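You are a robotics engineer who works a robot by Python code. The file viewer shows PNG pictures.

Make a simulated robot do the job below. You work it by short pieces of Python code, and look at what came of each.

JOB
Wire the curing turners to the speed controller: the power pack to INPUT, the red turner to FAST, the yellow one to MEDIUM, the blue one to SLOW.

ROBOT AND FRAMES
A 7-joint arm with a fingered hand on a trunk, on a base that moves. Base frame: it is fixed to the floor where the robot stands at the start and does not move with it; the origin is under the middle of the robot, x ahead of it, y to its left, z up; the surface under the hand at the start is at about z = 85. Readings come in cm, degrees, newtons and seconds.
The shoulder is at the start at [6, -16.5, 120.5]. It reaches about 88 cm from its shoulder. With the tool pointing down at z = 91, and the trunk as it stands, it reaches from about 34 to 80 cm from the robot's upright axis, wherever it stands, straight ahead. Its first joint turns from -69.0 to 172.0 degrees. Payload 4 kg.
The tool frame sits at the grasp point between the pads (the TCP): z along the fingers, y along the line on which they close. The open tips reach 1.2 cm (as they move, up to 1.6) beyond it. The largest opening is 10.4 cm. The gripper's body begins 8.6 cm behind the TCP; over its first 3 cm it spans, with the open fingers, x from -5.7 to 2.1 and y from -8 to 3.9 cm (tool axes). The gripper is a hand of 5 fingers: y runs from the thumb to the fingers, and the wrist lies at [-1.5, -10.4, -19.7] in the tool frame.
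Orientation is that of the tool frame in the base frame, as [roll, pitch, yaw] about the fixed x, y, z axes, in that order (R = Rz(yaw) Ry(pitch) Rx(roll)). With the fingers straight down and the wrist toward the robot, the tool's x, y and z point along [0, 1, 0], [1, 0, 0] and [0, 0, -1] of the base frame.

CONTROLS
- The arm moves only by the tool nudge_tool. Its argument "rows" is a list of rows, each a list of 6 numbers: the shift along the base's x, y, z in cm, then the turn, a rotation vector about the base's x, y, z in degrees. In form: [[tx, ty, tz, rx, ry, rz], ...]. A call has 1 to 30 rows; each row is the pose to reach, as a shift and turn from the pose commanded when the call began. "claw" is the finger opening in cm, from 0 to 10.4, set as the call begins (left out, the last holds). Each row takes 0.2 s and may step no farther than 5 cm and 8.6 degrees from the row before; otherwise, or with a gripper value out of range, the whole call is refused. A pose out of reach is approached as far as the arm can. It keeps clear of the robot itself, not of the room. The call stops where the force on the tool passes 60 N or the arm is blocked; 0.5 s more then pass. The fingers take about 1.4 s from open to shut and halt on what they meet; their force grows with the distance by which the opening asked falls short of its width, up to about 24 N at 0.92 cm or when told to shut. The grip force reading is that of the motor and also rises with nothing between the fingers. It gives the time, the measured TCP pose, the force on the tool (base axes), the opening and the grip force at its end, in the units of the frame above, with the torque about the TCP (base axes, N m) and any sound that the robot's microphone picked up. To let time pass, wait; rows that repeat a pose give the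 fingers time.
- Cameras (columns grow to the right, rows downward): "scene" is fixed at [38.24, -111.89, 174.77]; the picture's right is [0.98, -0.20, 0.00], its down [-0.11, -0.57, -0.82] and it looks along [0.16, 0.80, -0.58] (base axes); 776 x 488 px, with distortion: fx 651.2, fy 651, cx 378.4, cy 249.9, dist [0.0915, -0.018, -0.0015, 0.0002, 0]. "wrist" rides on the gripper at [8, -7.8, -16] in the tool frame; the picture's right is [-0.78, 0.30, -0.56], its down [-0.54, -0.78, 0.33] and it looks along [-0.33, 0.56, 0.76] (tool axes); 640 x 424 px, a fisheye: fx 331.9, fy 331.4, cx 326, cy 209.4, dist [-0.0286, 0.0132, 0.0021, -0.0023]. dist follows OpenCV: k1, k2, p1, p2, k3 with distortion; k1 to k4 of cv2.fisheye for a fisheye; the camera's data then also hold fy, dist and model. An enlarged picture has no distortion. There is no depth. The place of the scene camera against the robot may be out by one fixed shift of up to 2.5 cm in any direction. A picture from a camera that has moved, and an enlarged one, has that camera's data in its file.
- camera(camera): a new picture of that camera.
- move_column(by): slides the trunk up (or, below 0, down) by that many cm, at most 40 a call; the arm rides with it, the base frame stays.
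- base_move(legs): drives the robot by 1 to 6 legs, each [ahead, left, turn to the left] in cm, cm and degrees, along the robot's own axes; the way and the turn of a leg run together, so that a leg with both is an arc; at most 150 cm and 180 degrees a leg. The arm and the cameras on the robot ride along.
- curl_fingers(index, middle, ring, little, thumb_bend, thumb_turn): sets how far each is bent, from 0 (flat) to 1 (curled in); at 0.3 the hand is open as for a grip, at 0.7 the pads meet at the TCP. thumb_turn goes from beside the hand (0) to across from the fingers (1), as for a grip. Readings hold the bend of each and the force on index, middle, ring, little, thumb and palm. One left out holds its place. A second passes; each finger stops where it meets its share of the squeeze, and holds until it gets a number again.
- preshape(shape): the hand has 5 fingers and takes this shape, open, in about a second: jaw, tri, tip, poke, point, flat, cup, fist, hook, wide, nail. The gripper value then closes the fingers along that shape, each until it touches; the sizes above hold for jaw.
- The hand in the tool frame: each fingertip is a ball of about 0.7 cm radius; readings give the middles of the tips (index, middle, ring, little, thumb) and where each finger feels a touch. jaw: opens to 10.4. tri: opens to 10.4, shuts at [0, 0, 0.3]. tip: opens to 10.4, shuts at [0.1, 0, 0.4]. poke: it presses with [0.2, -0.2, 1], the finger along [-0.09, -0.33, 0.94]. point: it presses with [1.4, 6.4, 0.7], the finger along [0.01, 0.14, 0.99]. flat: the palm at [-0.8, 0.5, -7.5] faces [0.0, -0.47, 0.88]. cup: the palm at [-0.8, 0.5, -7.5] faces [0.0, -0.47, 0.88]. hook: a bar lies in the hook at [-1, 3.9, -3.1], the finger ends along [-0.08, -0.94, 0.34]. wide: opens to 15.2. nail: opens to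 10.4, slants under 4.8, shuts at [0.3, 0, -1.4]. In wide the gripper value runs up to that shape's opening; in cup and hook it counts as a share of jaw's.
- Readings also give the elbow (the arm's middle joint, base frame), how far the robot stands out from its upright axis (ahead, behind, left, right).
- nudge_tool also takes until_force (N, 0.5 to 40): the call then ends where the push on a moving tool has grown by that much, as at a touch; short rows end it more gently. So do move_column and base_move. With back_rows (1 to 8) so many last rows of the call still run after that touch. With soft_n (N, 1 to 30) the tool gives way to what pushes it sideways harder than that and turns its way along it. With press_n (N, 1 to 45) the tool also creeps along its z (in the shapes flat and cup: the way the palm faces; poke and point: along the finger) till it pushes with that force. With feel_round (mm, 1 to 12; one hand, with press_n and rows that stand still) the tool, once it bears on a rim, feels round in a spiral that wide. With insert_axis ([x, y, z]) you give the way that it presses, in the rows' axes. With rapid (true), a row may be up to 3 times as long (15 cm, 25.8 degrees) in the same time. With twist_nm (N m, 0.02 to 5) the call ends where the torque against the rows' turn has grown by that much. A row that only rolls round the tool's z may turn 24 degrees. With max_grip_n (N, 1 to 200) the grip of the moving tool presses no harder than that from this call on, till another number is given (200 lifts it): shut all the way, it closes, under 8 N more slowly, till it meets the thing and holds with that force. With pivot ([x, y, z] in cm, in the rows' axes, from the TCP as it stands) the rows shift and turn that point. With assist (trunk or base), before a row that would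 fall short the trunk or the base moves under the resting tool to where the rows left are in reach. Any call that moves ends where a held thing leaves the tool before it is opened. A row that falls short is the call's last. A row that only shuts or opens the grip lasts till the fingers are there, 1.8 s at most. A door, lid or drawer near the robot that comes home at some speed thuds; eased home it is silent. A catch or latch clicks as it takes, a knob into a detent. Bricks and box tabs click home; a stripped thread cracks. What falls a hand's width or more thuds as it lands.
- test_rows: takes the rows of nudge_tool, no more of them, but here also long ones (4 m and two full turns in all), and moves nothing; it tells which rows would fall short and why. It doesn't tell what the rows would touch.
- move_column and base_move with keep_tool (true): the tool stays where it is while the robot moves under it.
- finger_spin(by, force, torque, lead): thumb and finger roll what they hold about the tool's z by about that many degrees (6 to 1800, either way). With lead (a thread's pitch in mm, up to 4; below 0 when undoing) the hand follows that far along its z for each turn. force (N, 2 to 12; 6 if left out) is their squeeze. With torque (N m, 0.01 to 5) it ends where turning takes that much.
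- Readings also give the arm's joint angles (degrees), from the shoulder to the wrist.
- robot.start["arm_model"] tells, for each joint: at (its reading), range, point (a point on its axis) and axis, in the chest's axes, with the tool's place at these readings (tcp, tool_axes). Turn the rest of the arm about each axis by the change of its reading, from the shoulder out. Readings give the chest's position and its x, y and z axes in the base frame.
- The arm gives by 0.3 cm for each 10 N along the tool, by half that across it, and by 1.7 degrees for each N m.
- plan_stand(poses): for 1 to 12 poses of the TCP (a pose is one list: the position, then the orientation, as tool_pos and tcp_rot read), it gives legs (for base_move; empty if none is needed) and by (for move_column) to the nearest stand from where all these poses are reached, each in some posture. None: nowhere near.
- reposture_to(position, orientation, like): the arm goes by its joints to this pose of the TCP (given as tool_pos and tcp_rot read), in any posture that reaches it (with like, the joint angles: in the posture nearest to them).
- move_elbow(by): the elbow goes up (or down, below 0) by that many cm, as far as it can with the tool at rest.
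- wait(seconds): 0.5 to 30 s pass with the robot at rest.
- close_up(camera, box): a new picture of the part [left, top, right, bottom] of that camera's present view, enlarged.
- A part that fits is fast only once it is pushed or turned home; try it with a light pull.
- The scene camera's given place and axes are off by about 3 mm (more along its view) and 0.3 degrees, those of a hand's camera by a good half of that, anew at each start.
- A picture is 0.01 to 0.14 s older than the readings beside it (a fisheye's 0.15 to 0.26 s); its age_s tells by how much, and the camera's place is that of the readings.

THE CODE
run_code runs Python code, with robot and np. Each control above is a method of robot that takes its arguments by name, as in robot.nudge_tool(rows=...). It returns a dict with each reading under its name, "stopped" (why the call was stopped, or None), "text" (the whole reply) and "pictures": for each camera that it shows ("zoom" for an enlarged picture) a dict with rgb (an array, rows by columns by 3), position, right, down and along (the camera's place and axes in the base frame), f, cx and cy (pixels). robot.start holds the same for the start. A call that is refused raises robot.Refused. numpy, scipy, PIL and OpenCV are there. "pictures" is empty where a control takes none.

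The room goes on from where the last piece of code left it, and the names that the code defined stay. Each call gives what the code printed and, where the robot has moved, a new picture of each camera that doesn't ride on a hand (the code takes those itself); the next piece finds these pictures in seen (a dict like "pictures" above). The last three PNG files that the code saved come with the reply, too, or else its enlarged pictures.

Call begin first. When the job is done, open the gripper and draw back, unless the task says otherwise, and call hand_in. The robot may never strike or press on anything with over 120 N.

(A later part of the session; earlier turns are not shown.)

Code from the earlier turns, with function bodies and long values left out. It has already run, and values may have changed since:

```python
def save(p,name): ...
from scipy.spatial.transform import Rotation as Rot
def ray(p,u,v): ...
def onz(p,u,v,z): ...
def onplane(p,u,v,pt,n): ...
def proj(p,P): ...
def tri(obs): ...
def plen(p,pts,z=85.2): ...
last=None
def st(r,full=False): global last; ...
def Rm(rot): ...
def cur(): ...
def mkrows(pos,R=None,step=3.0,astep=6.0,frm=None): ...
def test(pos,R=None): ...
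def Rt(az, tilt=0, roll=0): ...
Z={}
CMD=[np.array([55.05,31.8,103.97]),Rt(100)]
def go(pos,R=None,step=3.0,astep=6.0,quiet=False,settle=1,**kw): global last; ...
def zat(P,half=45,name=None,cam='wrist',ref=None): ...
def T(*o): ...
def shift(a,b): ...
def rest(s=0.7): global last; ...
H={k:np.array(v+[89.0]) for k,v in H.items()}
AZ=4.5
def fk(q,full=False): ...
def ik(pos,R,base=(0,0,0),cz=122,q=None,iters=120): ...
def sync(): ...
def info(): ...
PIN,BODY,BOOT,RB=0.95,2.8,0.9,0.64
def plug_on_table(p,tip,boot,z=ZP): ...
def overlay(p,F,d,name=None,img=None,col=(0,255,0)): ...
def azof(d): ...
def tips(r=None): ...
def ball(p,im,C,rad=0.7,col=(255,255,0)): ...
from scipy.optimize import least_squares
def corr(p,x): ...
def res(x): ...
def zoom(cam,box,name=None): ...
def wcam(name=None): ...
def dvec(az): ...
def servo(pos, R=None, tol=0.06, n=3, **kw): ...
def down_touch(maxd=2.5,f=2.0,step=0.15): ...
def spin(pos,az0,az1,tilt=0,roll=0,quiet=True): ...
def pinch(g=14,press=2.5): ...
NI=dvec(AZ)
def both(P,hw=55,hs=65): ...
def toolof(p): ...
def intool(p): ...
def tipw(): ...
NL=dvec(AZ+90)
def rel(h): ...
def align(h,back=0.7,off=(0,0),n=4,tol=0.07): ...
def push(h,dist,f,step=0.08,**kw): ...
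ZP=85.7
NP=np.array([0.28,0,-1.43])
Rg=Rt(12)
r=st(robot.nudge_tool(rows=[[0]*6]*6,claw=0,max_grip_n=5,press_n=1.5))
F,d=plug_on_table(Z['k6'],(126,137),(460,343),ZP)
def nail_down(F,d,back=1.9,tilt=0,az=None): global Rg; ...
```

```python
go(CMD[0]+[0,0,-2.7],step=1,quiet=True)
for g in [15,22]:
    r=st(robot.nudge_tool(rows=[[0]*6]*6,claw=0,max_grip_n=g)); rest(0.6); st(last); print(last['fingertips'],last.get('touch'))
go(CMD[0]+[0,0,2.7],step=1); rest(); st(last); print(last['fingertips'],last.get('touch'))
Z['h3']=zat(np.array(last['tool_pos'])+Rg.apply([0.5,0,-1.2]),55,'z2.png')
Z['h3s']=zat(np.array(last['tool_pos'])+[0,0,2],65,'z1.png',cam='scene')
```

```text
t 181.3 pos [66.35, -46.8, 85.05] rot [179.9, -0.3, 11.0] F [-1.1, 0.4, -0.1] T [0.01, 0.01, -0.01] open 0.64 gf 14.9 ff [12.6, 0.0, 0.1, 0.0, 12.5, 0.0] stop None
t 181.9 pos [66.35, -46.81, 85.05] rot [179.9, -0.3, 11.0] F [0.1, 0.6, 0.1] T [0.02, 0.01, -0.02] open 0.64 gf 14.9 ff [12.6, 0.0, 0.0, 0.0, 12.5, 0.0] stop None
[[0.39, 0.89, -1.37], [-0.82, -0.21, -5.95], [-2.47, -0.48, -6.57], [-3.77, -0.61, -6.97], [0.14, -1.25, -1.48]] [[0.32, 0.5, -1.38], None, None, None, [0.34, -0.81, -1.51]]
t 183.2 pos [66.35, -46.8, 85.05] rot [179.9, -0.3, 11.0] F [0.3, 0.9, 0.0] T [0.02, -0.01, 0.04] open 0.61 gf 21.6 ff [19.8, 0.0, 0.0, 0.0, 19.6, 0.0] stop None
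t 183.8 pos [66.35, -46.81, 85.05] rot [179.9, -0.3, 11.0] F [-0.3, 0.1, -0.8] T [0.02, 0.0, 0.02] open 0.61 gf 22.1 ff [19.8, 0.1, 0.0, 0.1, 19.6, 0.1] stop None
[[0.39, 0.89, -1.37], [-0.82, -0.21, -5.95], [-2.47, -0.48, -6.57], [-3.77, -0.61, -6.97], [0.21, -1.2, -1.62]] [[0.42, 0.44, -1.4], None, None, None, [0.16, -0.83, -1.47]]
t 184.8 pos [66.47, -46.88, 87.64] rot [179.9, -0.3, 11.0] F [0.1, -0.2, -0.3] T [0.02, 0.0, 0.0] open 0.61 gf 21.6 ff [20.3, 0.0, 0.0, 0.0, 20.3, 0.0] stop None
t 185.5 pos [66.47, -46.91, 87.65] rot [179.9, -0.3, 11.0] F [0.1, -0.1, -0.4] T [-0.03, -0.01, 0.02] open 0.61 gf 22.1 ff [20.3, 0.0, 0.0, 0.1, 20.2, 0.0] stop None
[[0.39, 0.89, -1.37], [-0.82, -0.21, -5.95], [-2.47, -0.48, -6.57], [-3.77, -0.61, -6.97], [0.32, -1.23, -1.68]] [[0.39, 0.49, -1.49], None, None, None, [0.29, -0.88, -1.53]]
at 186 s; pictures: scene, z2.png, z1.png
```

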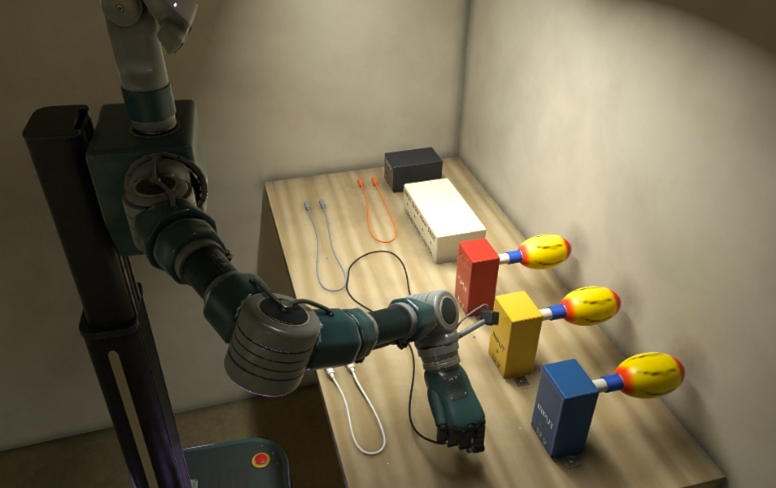

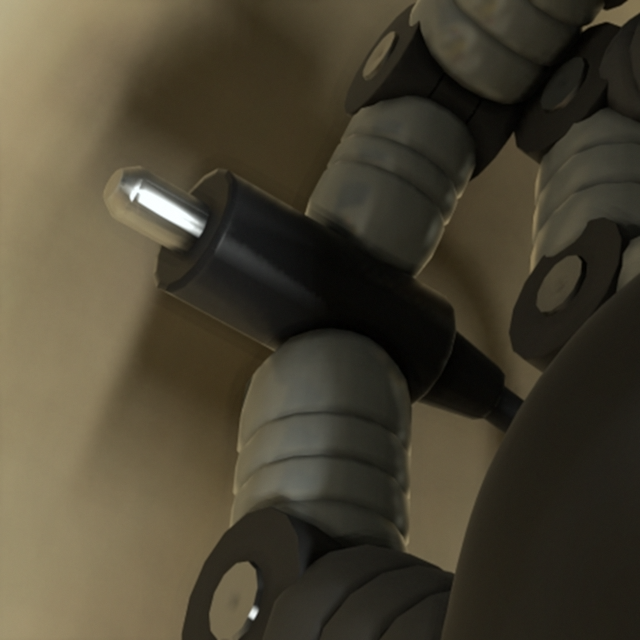

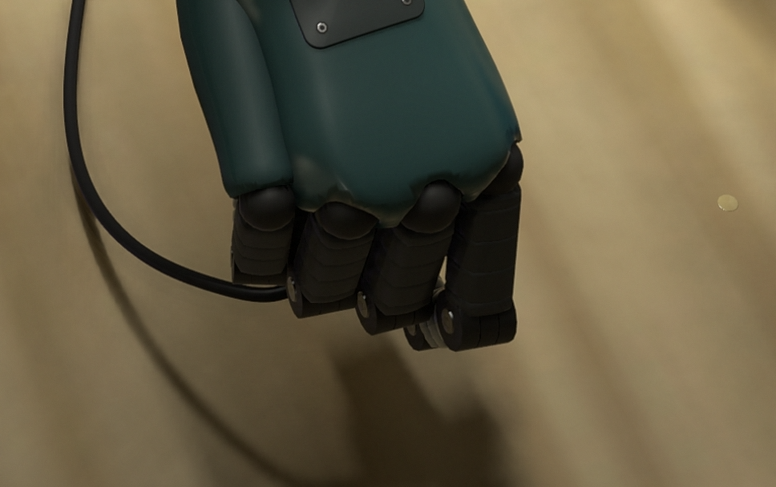

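```python
h=intool(Z['h3'])
for nm,uv in [('tip',(108,186)),('front',(194,229)),('boot',(497,401))]: print(nm,onz(h,*uv,-1.42))
go([64,-45,89],Rt(-30)); rest()
Z['h4']=zat(np.array(last['tool_pos'])+Rt(-30).apply([0.8,0,-1.2]),55,'z0.png')
Z['h4s']=zat(np.array(last['tool_pos'])+[0,0,2],65,'z1.png',cam='scene')
```

```text
tip [ 3.06 -0.36 -1.42]
front [ 2.11 -0.28 -1.42]
boot [-1.69 -0.14 -1.42]
t 187.3 pos [63.93, -45.07, 89.0] rot [-179.9, 0.5, -30.3] F [-0.1, 0.3, -0.3] T [-0.04, 0.0, 0.0] open 0.61 gf 22.3 ff [20.3, 0.0, 0.1, 0.1, 20.0, 0.1] stop None
at 188 s; pictures: scene, z0.png, z1.png
```

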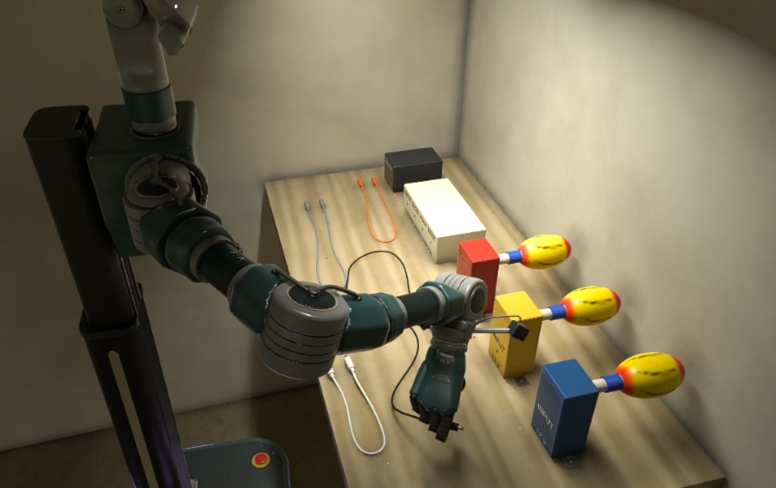

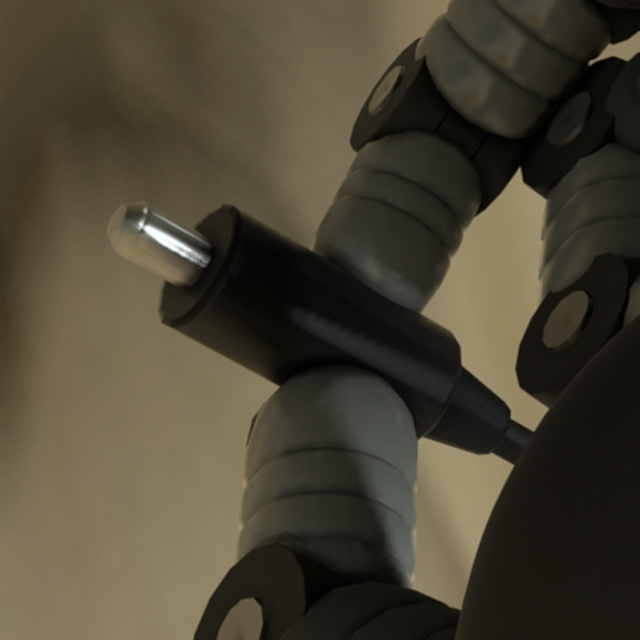

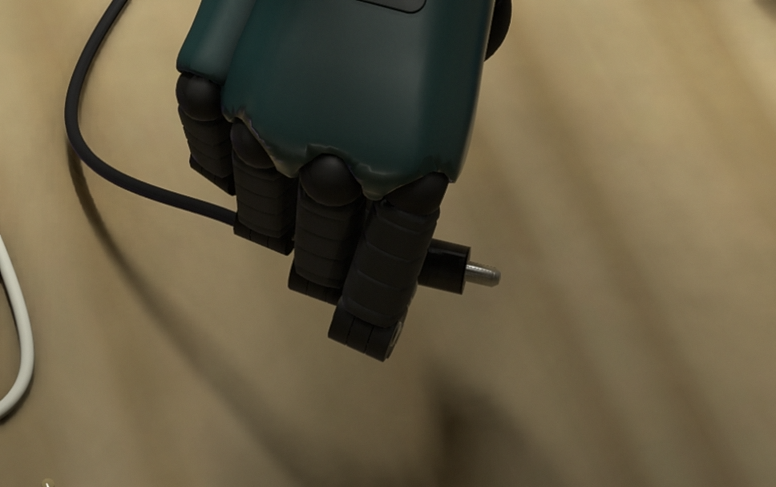

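```python
p1,R1=toolof(Z['h4'])
for nm,wa,sa in [('tip',(112,222),(501,277)),('front',(197,265),(467,270.5))]:
    X,e=T(('h4',)+wa,('h4s',)+sa);print(nm,R1.inv().apply(X-p1),e,'zplane',onz(intool(Z['h4']),*wa,-1.42))
def fit_inhand(p,tip,front,back,pin=(0.33,-0.18,-1.45)):
    # tip, front centre and a point on the axis further back; the axis passes the pinch
    h=intool(p)
    def f(x):
        Fc=x[:3];d=np.array([1,x[3],x[4]]);d/=np.linalg.norm(d)
        out=list((proj(h,[Fc+PIN*d])[0]-tip)/3)+list((proj(h,[Fc])[0]-front)/2)
        s=(pin[0]-Fc[0])/d[0];q=Fc+s*d
        out+=[(q[1]-pin[1])/0.08,(q[2]-pin[2])/0.08,x[3]/0.15,x[4]/0.1]
        out+=list((proj(h,[Fc-(BODY+BOOT)*d])[0]-back)/4)
        return out
    s=least_squares(f,[2,-0.2,-1.4,0,0]);x=s.x;d=np.array([1,x[3],x[4]]);d/=np.linalg.norm(d)
    print('front',x[:3],'dir',d,'tip',x[:3]+PIN*d,'res',s.fun.round(1));return x[:3],d
Ft,dt=fit_inhand(Z['h4'],(112,222),(197,265),(503,436))
im=overlay(intool(Z['h4']),Ft,dt,'z0.png',img=np.clip(Z['h4']['rgb']*1.8,0,255).astype(np.uint8))
im=overlay(Z['h4s'],p1+R1.apply(Ft),R1.apply(dt),'z1.png',img=np.clip(Z['h4s']['rgb']*1.5,0,255).astype(np.uint8))
```

```text
tip [ 2.99 -0.34 -1.35] [0.049, 0.049] zplane [ 3.07 -0.37 -1.42]
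front [ 2.06 -0.26 -1.35] [0.035, 0.035] zplane [ 2.12 -0.29 -1.42]
front [ 2.09 -0.27 -1.35] dir [ 1.   -0.03  0.05] tip [ 3.04 -0.29 -1.31] res [-0.  -0.8  0.1  0.6 -0.5  0.3 -0.2  0.5  0.  -0.4]
at 188 s; pictures: z0.png, z1.png
```

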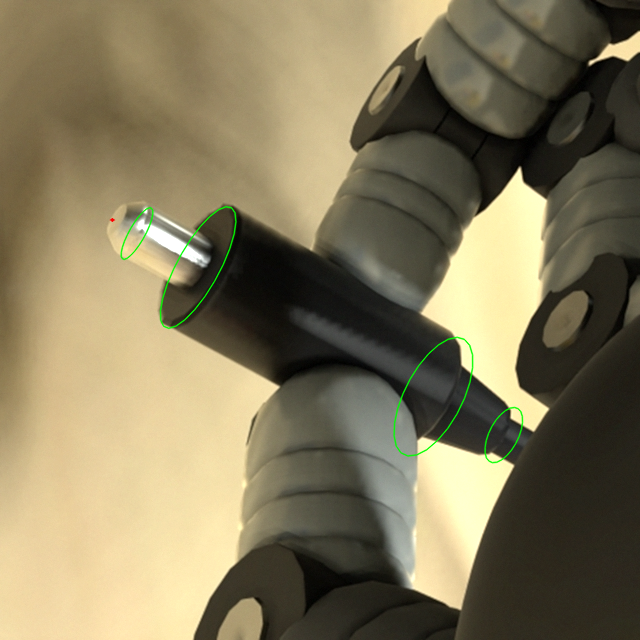

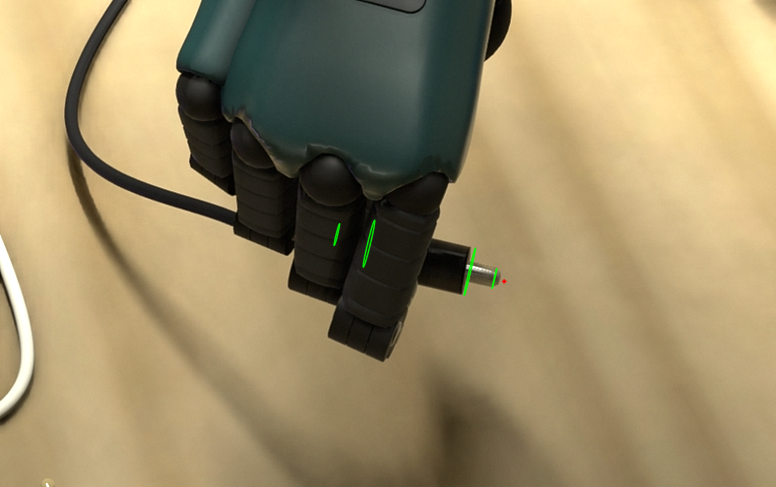

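```python
tip_t=np.array([3.02,-0.32,-1.34]); Rg=Rt(AZ-2.3,3)
go(H['blue']-6*NI-Rg.apply(tip_t)+[0,0,0.5],Rg,step=1.5,quiet=True)
align('blue',0.6)
r=push('blue',1.6,3)
rest(0.5); st(last); print(rel('blue'),last['fingertips'])
a,b=both(H['blue']-1.5*NI,70)
```

```text
aligned [-0.72 -0.02 -0.07] [-179.7, -2.9, 2.2]
t 195.6 pos [77.27, -47.26, 87.36] rot [-179.7, -3.1, 2.2] F [-1.2, -0.9, 0.0] T [0.01, -0.05, 0.04] open 0.6 gf 22.3 ff [20.1, 0.0, 0.1, 0.0, 19.7, 0.1] stop stopped in row 10: the force on the tool changed by as much as was asked; the commanded pose now lies on the row's line, as far along as the tool got
rel [-0.08  0.05 -0.04] None []
t 196.1 pos [77.27, -47.25, 87.37] rot [-179.7, -3.1, 2.2] F [-1.8, -0.5, -0.3] T [-0.02, -0.04, -0.04] open 0.6 gf 21.9 ff [20.2, 0.0, 0.0, 0.0, 19.7, 0.0] stop None
[-0.08  0.06 -0.03] [[0.39, 0.89, -1.37], [-0.82, -0.21, -5.95], [-2.47, -0.48, -6.57], [-3.77, -0.61, -6.97], [0.45, -1.21, -1.52]]
at 196 s; pictures: scene, z0.png, z1.png
```

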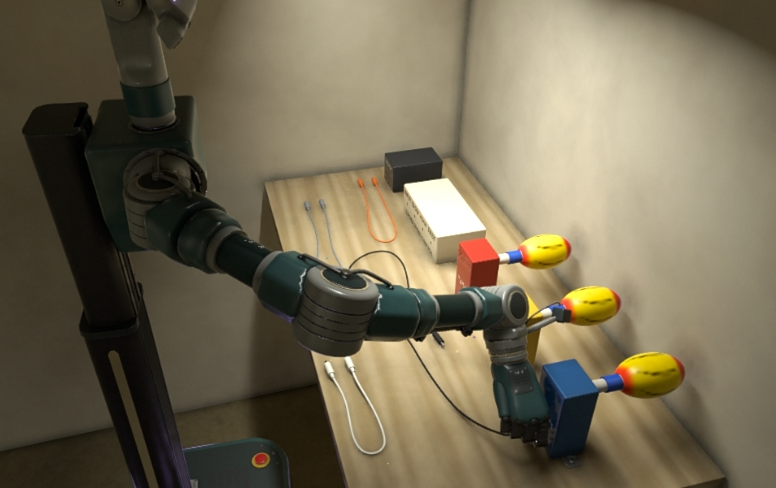

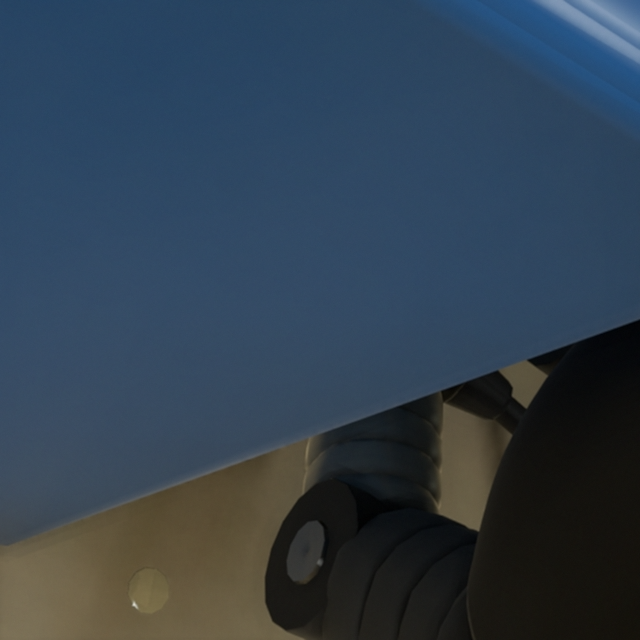

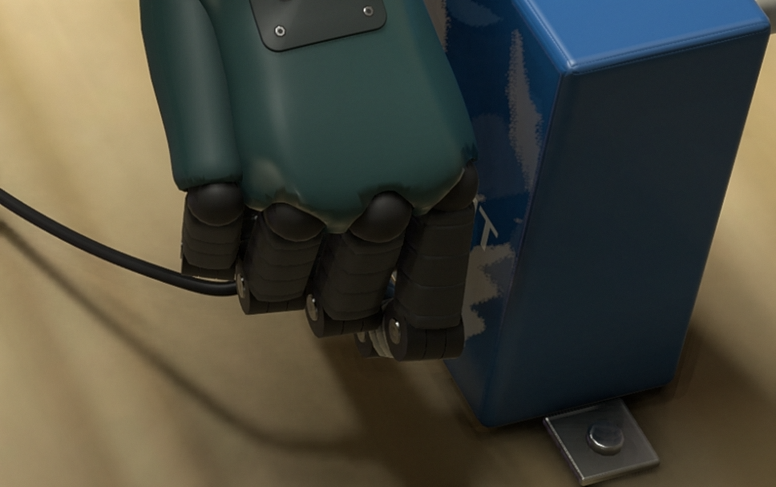

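```python
def feel(h,f=10,w=4):
    r=st(robot.nudge_tool(rows=[[0]*6]*3,press_n=f,feel_round=w,insert_axis=[float(x) for x in NI]))
    print(r['text'][r['text'].find('chest axes'):]); print('rel',rel(h),r['fingertips'][0],r['fingertips'][4],r.get('touch'))
    CMD[0],CMD[1]=cur(); return r
r=feel('blue'); print(r['text'])
rest(0.5); st(last)
a,b=both(H['blue']-1.5*NI,70)
```

```text
t 213.4 pos [77.76, -47.6, 87.18] rot [179.5, -6.5, 3.1] F [-6.0, -0.7, 1.9] T [0.02, -0.11, 0.01] open 0.62 gf 21.8 ff [22.2, 0.1, 0.1, 0.0, 21.1, 0.1] stop None
chest axes: [[1.0, -0.0032, -0.0014], [0.0032, 1.0, 0.0034], [0.0014, -0.0034, 1.0]]
rel [ 0.29 -0.26 -0.05] [0.39, 0.89, -1.37] [0.19, -1.22, -1.45] [[0.28, 0.51, -1.35], None, None, None, [0.13, -0.77, -1.35]]
time: 213.4
tool_pos: [77.76, -47.6, 87.18]
tcp_rot: [179.5, -6.5, 3.1]
force: [-6.0, -0.7, 1.9]
mean force: [-5.44, -0.22, 0.62]
ft_torque: [0.02, -0.11, 0.01]
opening: 0.62
gripper_force: 21.8
shape: nail
bend: [0.75, 1.0, 1.0, 1.0, 0.5, 1.0]
finger forces: [22.2, 0.1, 0.1, 0.0, 21.1, 0.1]
fingertips: [[0.39, 0.89, -1.37], [-0.82, -0.21, -5.95], [-2.47, -0.48, -6.57], [-3.77, -0.61, -6.97], [0.19, -1.22, -1.45]]
touch: [[0.28, 0.51, -1.35], -, -, -, [0.13, -0.77, -1.35]]
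joint angles: [85.1, 52.2, -109.7, 77.4, -125.5, 79.4, -54.2]
elbow: [45.86, -47.63, 119.74]
joints allow a turn about the tool's z of: [70.0, -80.0]
the tool went since the first touch: [0.4, -0.28, -0.02]
trunk travel left (down, up): [-71.6, 19.4]
robot x, y, heading: [17.63, -4.78, -0.2]
stands out: [61.8, 24.0, 24.0, 49.7]
chest position: [18.0, -5.52, 122.17]
chest axes: [[1.0, -0.0032, -0.0014], [0.0032, 1.0, 0.0034], [0.0014, -0.0034, 1.0]]
t 213.9 pos [77.75, -47.6, 87.18] rot [179.5, -6.5, 3.1] F [-6.5, -0.5, 2.0] T [0.02, -0.13, 0.03] open 0.62 gf 22.5 ff [22.4, 0.1, 0.0, 0.0, 21.4, 0.0] stop None
at 214 s; pictures: scene, z0.png, z1.png
```

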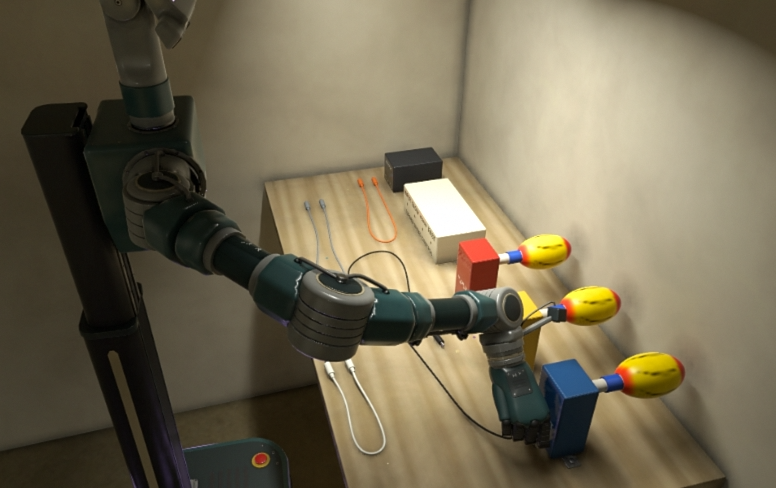

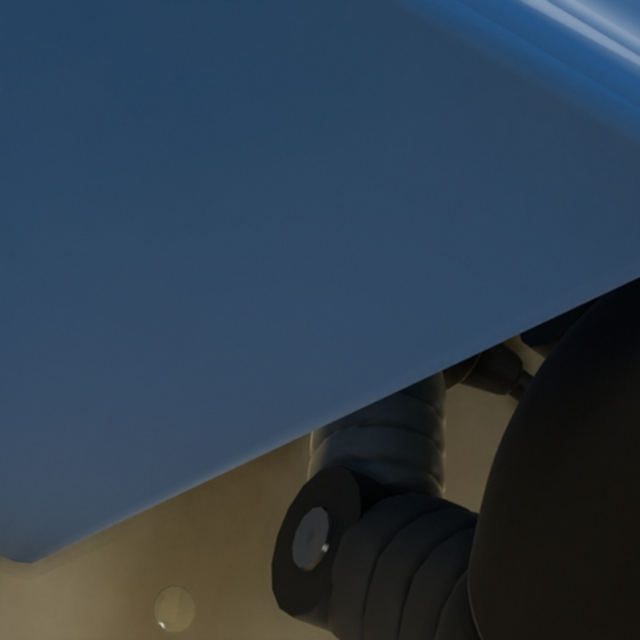

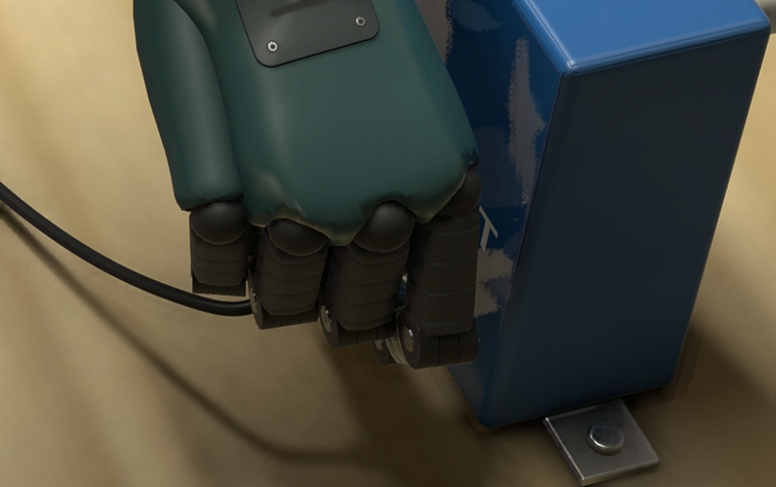

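```python
for i in range(4):
    go(CMD[0]-0.2*NI,quiet=True); rest(0.5); print(rel('blue'),last['force'],last['mean force'])
go(CMD[0]-6*NI,step=1.5); rest()
Rn=Rm(last['tcp_rot'])
Z['h5']=zat(np.array(last['tool_pos'])+Rn.apply([0.8,0,-1.2]),55,'z0.png')
print(last['fingertips'])
```

```text
[ 0.29 -0.13 -0.01] [-2.7, -0.1, 2.4] [-3.55, 0.53, 1.65]
[ 0.21 -0.1  -0.01] [0.7, 0.1, 2.6] [0.51, -0.5, 2.31]
[ 0.07 -0.06  0.14] [3.3, 0.2, 2.2] [3.12, 0.29, 2.44]
[ 0.04 -0.03  0.07] [6.5, 2.8, 1.9] [6.09, 1.11, 1.95]
t 219.7 pos [71.15, -47.95, 87.17] rot [179.6, -6.0, 3.2] F [0.3, -0.8, 0.3] T [-0.01, 0.0, 0.01] open 0.6 gf 21.9 ff [20.7, 0.1, 0.0, 0.0, 19.9, 0.0] stop None
[[0.39, 0.89, -1.37], [-0.82, -0.21, -5.95], [-2.47, -0.48, -6.57], [-3.77, -0.61, -6.97], [0.45, -1.16, -1.52]]
at 220 s; pictures: scene, z0.png
```

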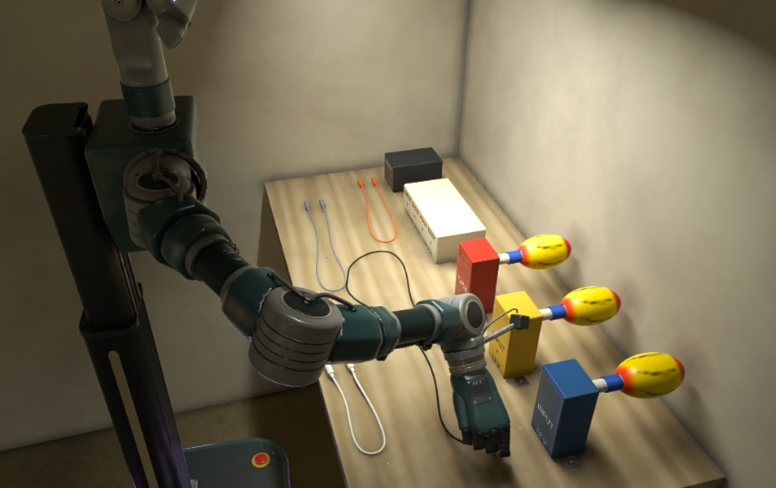

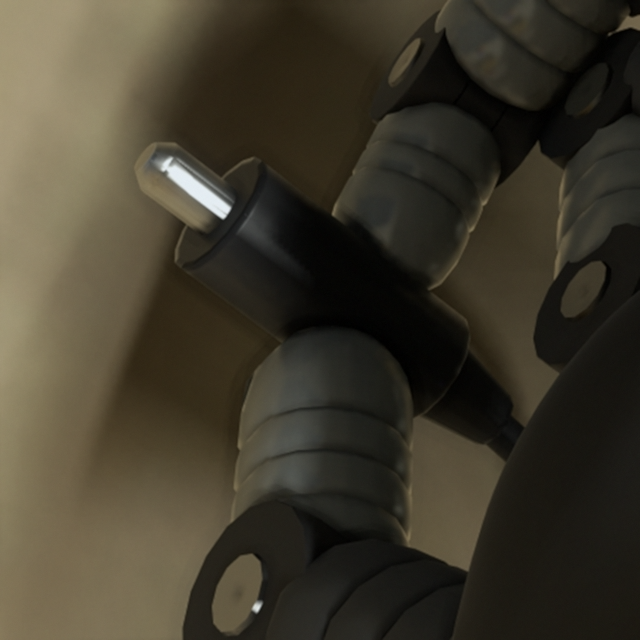

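```python
Ft,dt=fit_inhand(Z['h5'],(141,160),(219,213),(499,431))
CMD[0],CMD[1]=cur()
go([64,-45,89],Rt(-30)); rest()
Z['h4']=zat(np.array(last['tool_pos'])+Rt(-30).apply([0.8,0,-1.2]),55,'z0.png')
Z['h4s']=zat(np.array(last['tool_pos'])+[0,0,2],65,'z1.png',cam='scene')
p1,R1=toolof(Z['h4'])
im=overlay(intool(Z['h4']),Ft,dt,'z0.png',img=np.clip(Z['h4']['rgb']*1.8,0,255).astype(np.uint8))
im=overlay(Z['h4s'],p1+R1.apply(Ft),R1.apply(dt),'z1.png',img=np.clip(Z['h4s']['rgb']*1.5,0,255).astype(np.uint8))
```

```text
front [ 2.16 -0.07 -1.38] dir [0.99 0.11 0.01] tip [ 3.11  0.03 -1.38] res [ 0.1 -1.3 -0.1  1.  -1.1  0.7  0.7  0.1  0.3 -0.7]
t 222.1 pos [64.32, -45.04, 89.05] rot [179.9, -0.1, -30.1] F [0.1, -0.4, -0.3] T [0.03, -0.03, 0.0] open 0.6 gf 22.0 ff [20.7, 0.1, 0.0, 0.0, 20.0, 0.0] stop None
at 223 s; pictures: scene, z0.png, z1.png
```

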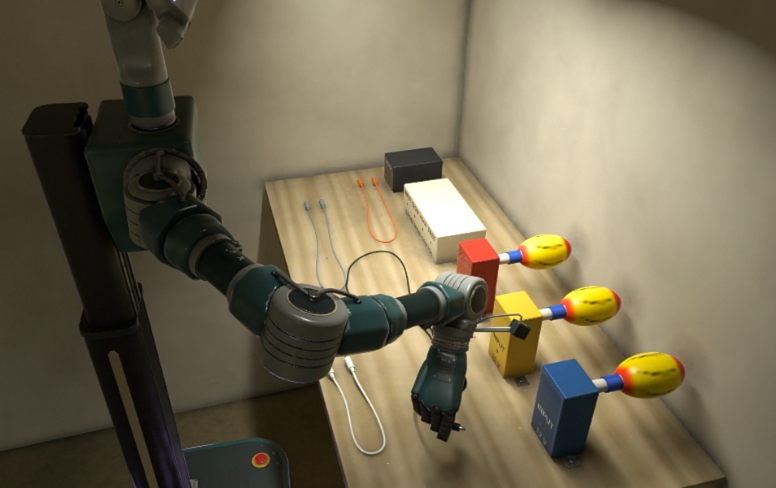

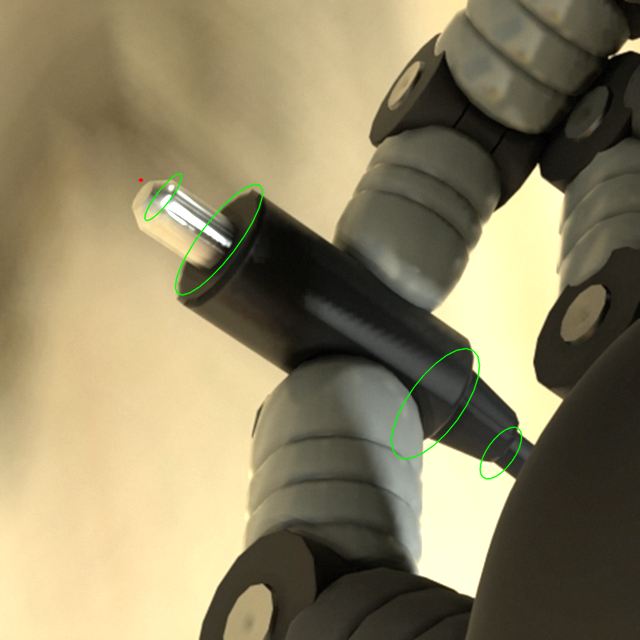

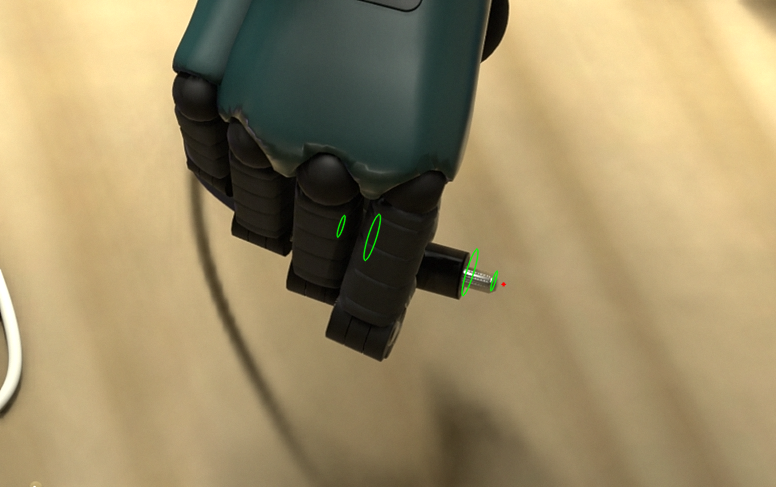

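```python
Ft,dt=fit_inhand(Z['h4'],(136,198),(217,247),(503,450))
print(R1.inv().apply(T(('h4',136,198),('h4s',497,284))[0]-p1))
def set_insert(Ft,dt,extra_tilt=1.5,roll=0):
    global Rg,tip_t
    tip_t=Ft+PIN*dt
    yaw=np.degrees(np.arctan2(dt[1],dt[0]));pit=np.degrees(np.arcsin(dt[2]))
    Rg=Rot.from_rotvec(NI*np.radians(roll))*Rt(AZ+yaw,pit+extra_tilt)
    print('tip_t',tip_t,'plug dir',Rg.apply(dt),'yaw',round(yaw,1),'pitch',round(pit,1))
def hand_pic(name='z0.png',gain=1.6):
    Rn=Rm(last['tcp_rot'])
    z=zat(np.array(last['tool_pos'])+Rn.apply([0.8,0,-1.2]),55)
    save(np.clip(z['rgb']*gain,0,255).astype(np.uint8),name); return z
set_insert(Ft,dt)
go(H['blue']-7*NI-Rg.apply(tip_t)+[0,0,0.5],Rg,step=1.5,quiet=True)
align('blue',3.0,n=1)
Z['h']=hand_pic()
overlay(intool(Z['h']),Ft,dt,'z0.png',img=np.clip(Z['h']['rgb']*1.8,0,255).astype(np.uint8));
```

```text
front [ 2.14 -0.18 -1.39] dir [1.   0.06 0.  ] tip [ 3.09 -0.13 -1.38] res [ 0.3 -1.3 -0.2  1.  -1.2  0.7  0.4  0.   0.4 -0.8]
[ 2.97 -0.06 -1.18]
tip_t [ 3.09 -0.13 -1.38] plug dir [1.   0.08 0.03] yaw 3.2 pitch 0.2
aligned [-2.76  0.07 -0.02] [-179.7, -1.9, 7.4]
at 227 s; pictures: scene, z0.png
```

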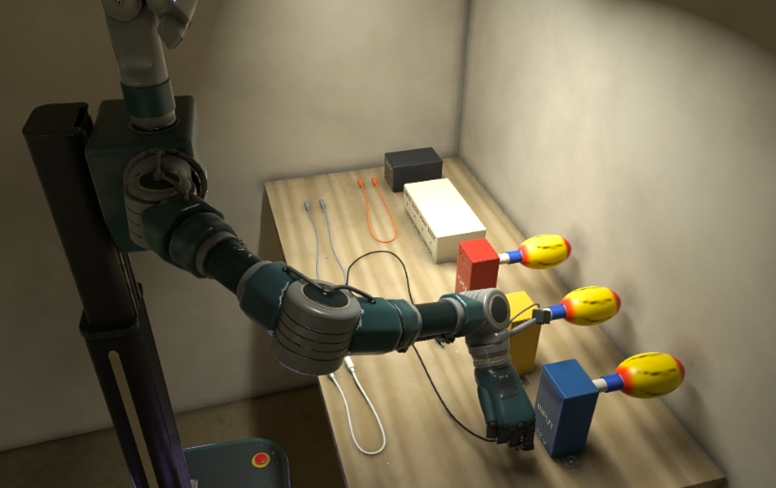

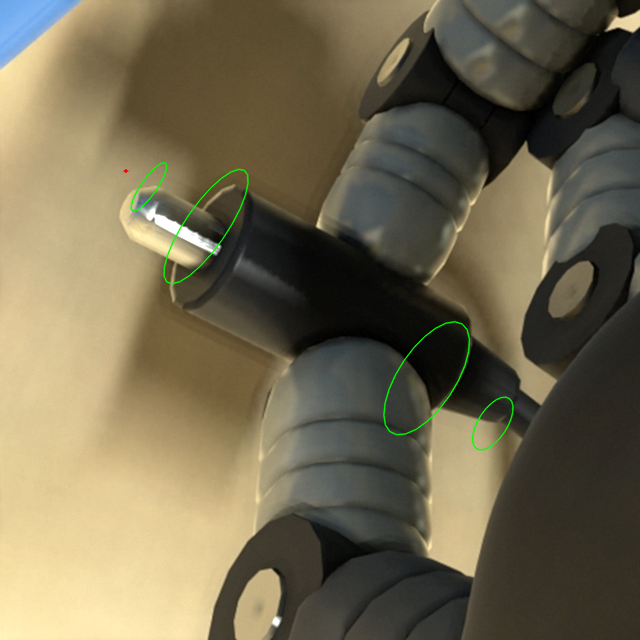

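```python
Ft,dt=fit_inhand(Z['h'],(124,209),(207,247),(511,400))
set_insert(Ft,dt)
align('blue',2.7,n=1)
Z['h']=hand_pic()
overlay(intool(Z['h']),Ft,dt,'z0.png',img=np.clip(Z['h']['rgb']*1.8,0,255).astype(np.uint8));
```

```text
front [ 2.02 -0.37 -1.39] dir [ 1.   -0.08  0.02] tip [ 2.97 -0.45 -1.37] res [-0.6 -1.   0.5  0.7 -0.6  0.4 -0.6  0.2  0.  -0.4]
tip_t [ 2.97 -0.45 -1.37] plug dir [1.   0.08 0.03] yaw -4.8 pitch 1.0
aligned [-2.62 -0.07 -0.06] [-179.8, -2.7, -0.6]
at 230 s; pictures: scene, z0.png
```

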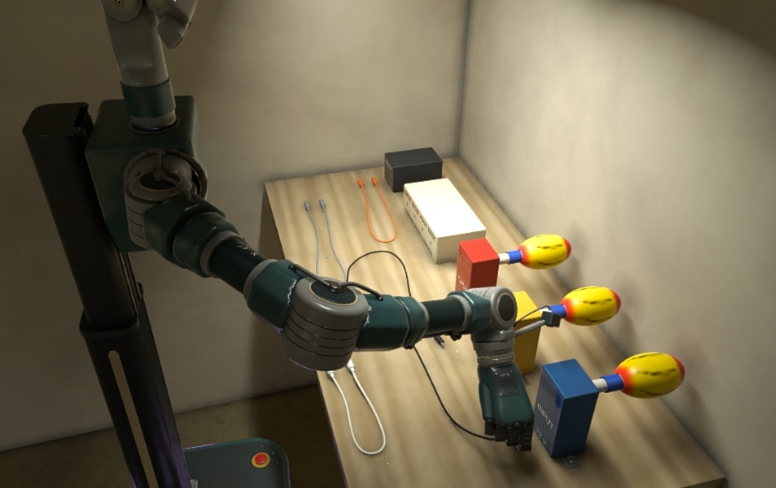

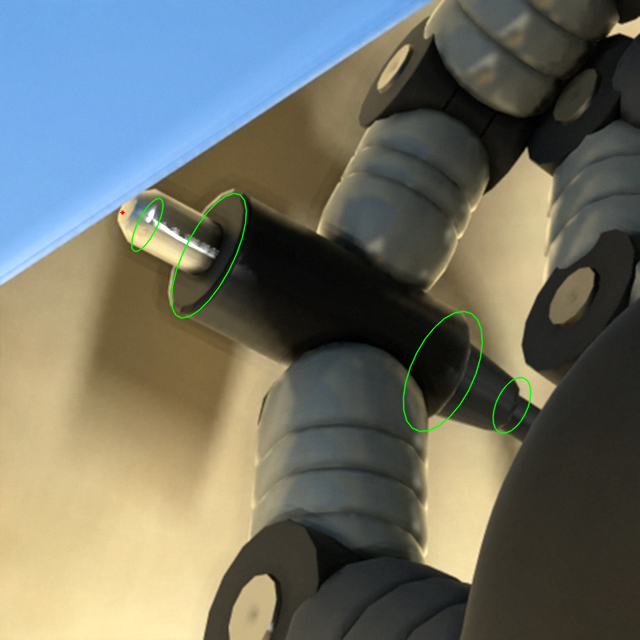

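```python
align('blue',0.8)
r=push('blue',1.6,3)
rest(0.5); print(rel('blue'),last['mean force'])
def steps(h,n,d=0.15,fmax=12):
    for i in range(n):
        r=go(CMD[0]+d*NI,quiet=True); s=[l for l in r['text'].split('\n') if 'sound' in l or 'click' in l]
        rest(0.5); f=np.array(last['mean force'])
        print(rel(h),'F',np.array([f@NI,f@NL,f[2]]),'open',last['opening'],last['finger forces'],s,[l for l in last['text'].split('\n') if 'sound' in l or 'click' in l])
        if abs(f@NI)>fmax or r['stopped']: break
steps('blue',8,0.15,8)
```

```text
aligned [-0.88 -0.01 -0.13] [-179.8, -2.7, -0.6]
t 239.1 pos [77.36, -47.28, 87.52] rot [-179.9, -2.8, -0.5] F [-1.7, 1.1, -0.4] T [0.0, -0.04, 0.04] open 0.55 gf 22.2 ff [20.2, 0.0, 0.0, 0.1, 20.4, 0.1] stop stopped in row 13: the force on the tool changed by as much as was asked; the commanded pose now lies on the row's line, as far along as the tool got
rel [-0.01  0.02  0.14] None []
[-0.01  0.02  0.15] [-2.39, 0.83, 0.09]
[0.01 0.   0.15] F [-3.28  1.27 -0.08] open 0.55 [20.0, 0.1, 0.0, 0.0, 20.4, 0.0] [] []
[ 0.11 -0.1   0.04] F [-4.31  0.87 -0.03] open 0.54 [19.7, 0.0, 0.0, 0.1, 20.3, 0.0] [] []
[0.18 0.03 0.05] F [-5.4   0.8   0.04] open 0.54 [20.0, 0.1, 0.0, 0.0, 20.0, 0.0] [] []
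[ 0.24 -0.07  0.1 ] F [-9.31  0.86  0.57] open 0.54 [20.1, 0.1, 0.0, 0.0, 20.2, 0.0] [] []
at 244 s; pictures: scene
```

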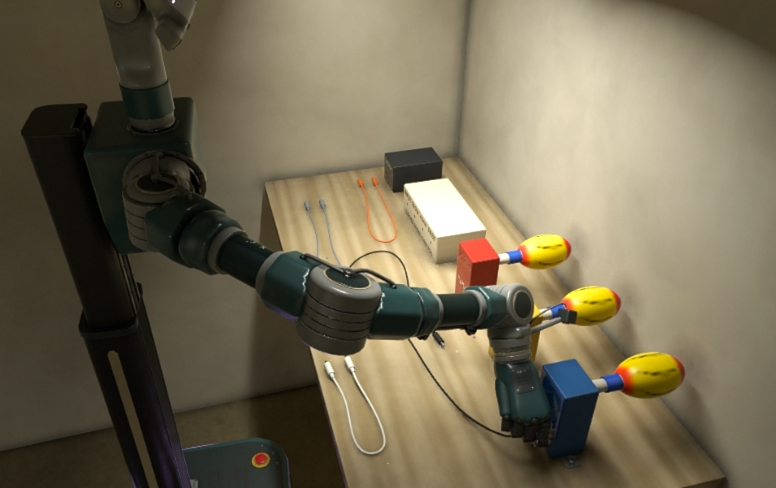

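```python
a,b=both(H['blue']-1.5*NI,70)
for i in range(7):
    go(CMD[0]-0.15*NI,quiet=True); rest(0.5); f=np.array(last['mean force']); print(rel('blue'),f)
    if f@NI>1.8: break
```

```text
[ 0.24 -0.04  0.09] [-8.38 -0.72  1.19]
[ 0.22 -0.04  0.1 ] [-5.78  0.21  1.08]
[ 0.24 -0.07  0.02] [-3.24  0.14  0.01]
[ 0.03  0.02 -0.02] [1.43 1.21 1.55]
[ 0.07 -0.01  0.03] [3.86 1.8  1.73]
at 249 s; pictures: scene, z0.png, z1.png
```

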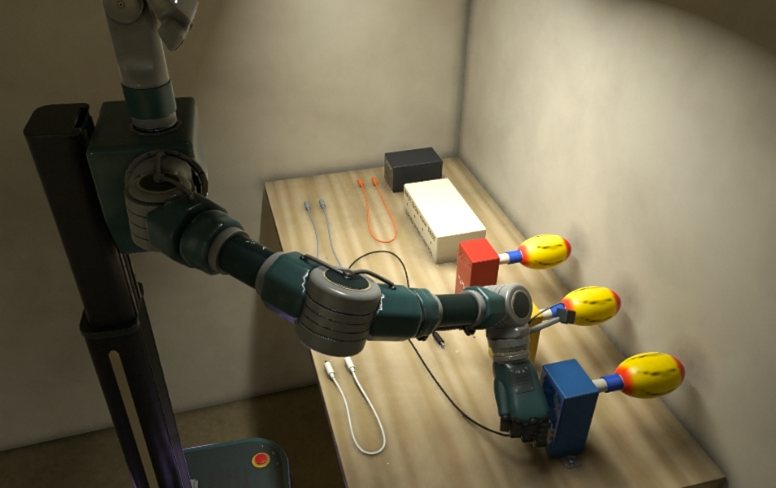

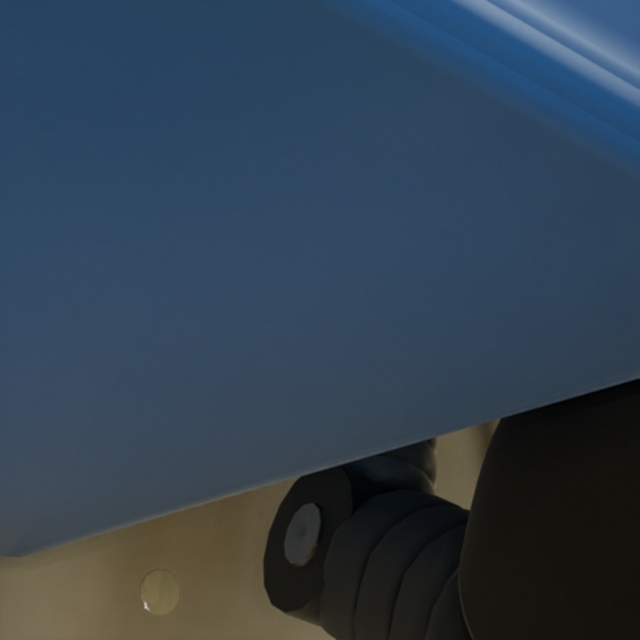

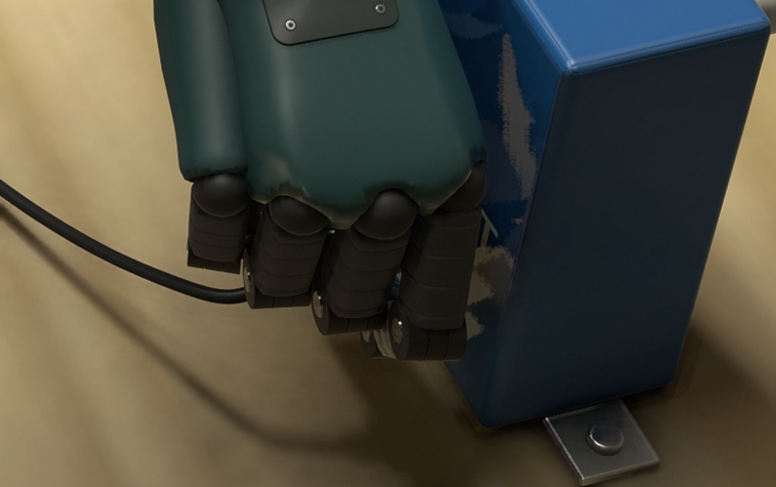

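```python
go(CMD[0]+0.6*NI,quiet=True,step=0.2)
steps('blue',10,0.15,17)
print(last['fingertips'],last.get('touch'))
```

```text
[ 0.18 -0.06 -0.08] F [-7.61  1.71  0.82] open 0.54 [20.1, 0.0, 0.0, 0.0, 20.9, 0.0] [] []
[ 0.29 -0.16 -0.11] F [-10.35   1.48   0.91] open 0.54 [20.3, 0.1, 0.0, 0.0, 21.1, 0.0] [] []
[ 0.34 -0.18 -0.11] F [-12.51   1.74   1.  ] open 0.53 [19.9, 0.1, 0.0, 0.0, 21.3, 0.1] [] []
time: 253.1
tool_pos: [77.73, -47.41, 87.26]
tcp_rot: [180.0, -2.6, -0.7]
force: [-15.3, 0.3, 1.6]
ft_torque: [-0.01, -0.23, 0.11]
opening: 0.53
gripper_force: 22.1
shape: nail
bend: [0.75, 1.0, 1.0, 1.0, 0.5, 1.0]
finger forces: [19.8, 0.0, 0.0, 0.0, 21.2, 0.1]
fingertips: [[0.44, 0.9, -1.3], [-0.82, -0.21, -5.95], [-2.47, -0.48, -6.57], [-3.77, -0.61, -6.97], [0.12, -1.24, -1.51]]
touch: [[0.33, 0.5, -1.18], -, -, -, [0.2, -0.86, -1.36]]
joint angles: [85.3, 48.8, -109.3, 71.9, -120.7, 83.2, -56.6]
elbow: [47.3, -46.21, 119.06]
joints allow a turn about the tool's z of: [50.0, -80.0]
trunk travel left (down, up): [-71.3, 19.7]
robot x, y, heading: [17.62, -4.78, -0.2]
stands out: [63.0, 24.0, 24.0, 48.4]
chest position: [17.84, -5.53, 121.86]
chest axes: [[1.0, -0.0038, 0.0001], [0.0038, 1.0, 0.0032], [-0.0001, -0.0032, 1.0]]
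[ 0.36 -0.14 -0.14] F [-15.23   1.5    0.72] open 0.53 [19.8, 0.0, 0.1, 0.0, 21.1, 0.0] [] []
[ 0.4  -0.16 -0.16] F [-17.09   1.87   1.14] open 0.53 [19.5, 0.1, 0.0, 0.0, 21.2, 0.1] [] []
[[0.44, 0.9, -1.3], [-0.82, -0.21, -5.95], [-2.47, -0.48, -6.57], [-3.77, -0.61, -6.97], [0.12, -1.24, -1.51]] [[0.3, 0.44, -1.22], None, None, None, [0.17, -0.64, -1.35]]
at 255 s; pictures: scene
```

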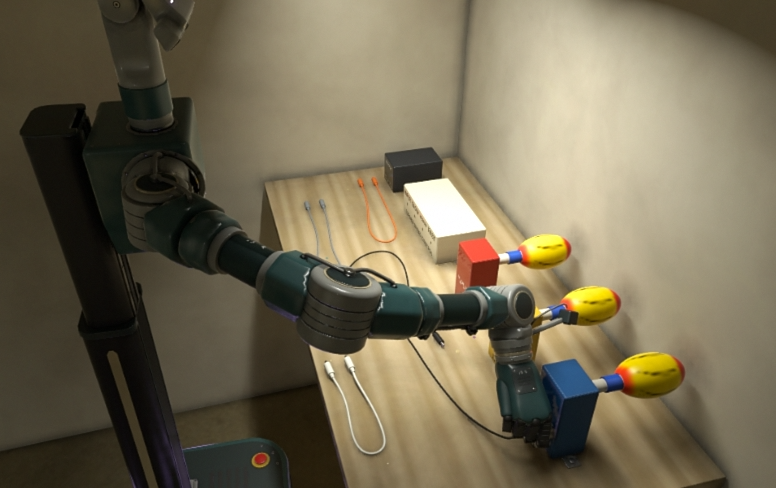

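```python
def unload(h):
    for i in range(12):
        rest(0.5); f=np.array(last['mean force']); fa=f@NI
        if abs(fa)<1.5: break
        go(CMD[0]+NI*np.clip(fa/22,-0.4,0.4),quiet=True)
    print('unloaded',rel(h),f)
def go(pos,R=None,step=3.0,astep=6.0,quiet=False,settle=1,**kw):
    global last
    R=R if R is not None else CMD[1]
    rows=mkrows(pos,R,step,astep,frm=CMD)
    rows=(rows+[rows[-1]]*settle)[:30]
    r=robot.nudge_tool(rows=rows,**kw)
    if quiet and not r['stopped']: last=r
    else: st(r)
    CMD[0]=np.array(pos,float);CMD[1]=R
    extra=[k for k in r if 'sound' in k or 'hear' in k]
    if extra: print('SOUND',[r[k] for k in extra])
    if r['stopped'] or 'out of reach' in r['text'] or np.linalg.norm(np.array(r['tool_pos'])-CMD[0])>1.6:
        print(r['text']); CMD[0],CMD[1]=cur()
    return r
unload('blue')
go(CMD[0],claw=2.6,settle=5)
go(CMD[0]+[0,0,2.5]-1.0*NI,step=0.7)
go(CMD[0]+[0,0,2]-7*NI,step=1.5); rest()
a,b=both(H['blue']-1.5*NI,45)
overlay(b,H['blue'],NI,'z2.png');
```

```text
unloaded [0.05 0.09 0.19] [-0.25  2.34  0.49]
t 260.8 pos [77.38, -47.36, 87.44] rot [-179.8, -2.7, -0.6] F [0.3, -0.5, -0.3] T [-0.03, -0.02, 0.01] open 2.63 gf 0.0 ff [0.0, 0.0, 0.0, 0.0, 0.0, 0.0] stop None
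t 262.0 pos [76.73, -47.39, 89.97] rot [-179.8, -2.8, -0.6] F [-0.2, -0.2, 0.6] T [0.0, 0.01, -0.04] open 2.63 gf 0.0 ff [0.0, 0.0, 0.0, 0.0, 0.0, 0.1] stop None
t 263.6 pos [69.61, -47.9, 91.86] rot [-179.9, -2.8, -0.6] F [0.4, 0.5, 0.5] T [-0.01, -0.02, 0.0] open 2.63 gf 0.0 ff [0.0, 0.0, 0.1, 0.0, 0.1, 0.1] stop None
at 264 s; pictures: scene, z0.png, z1.png, z2.png
```

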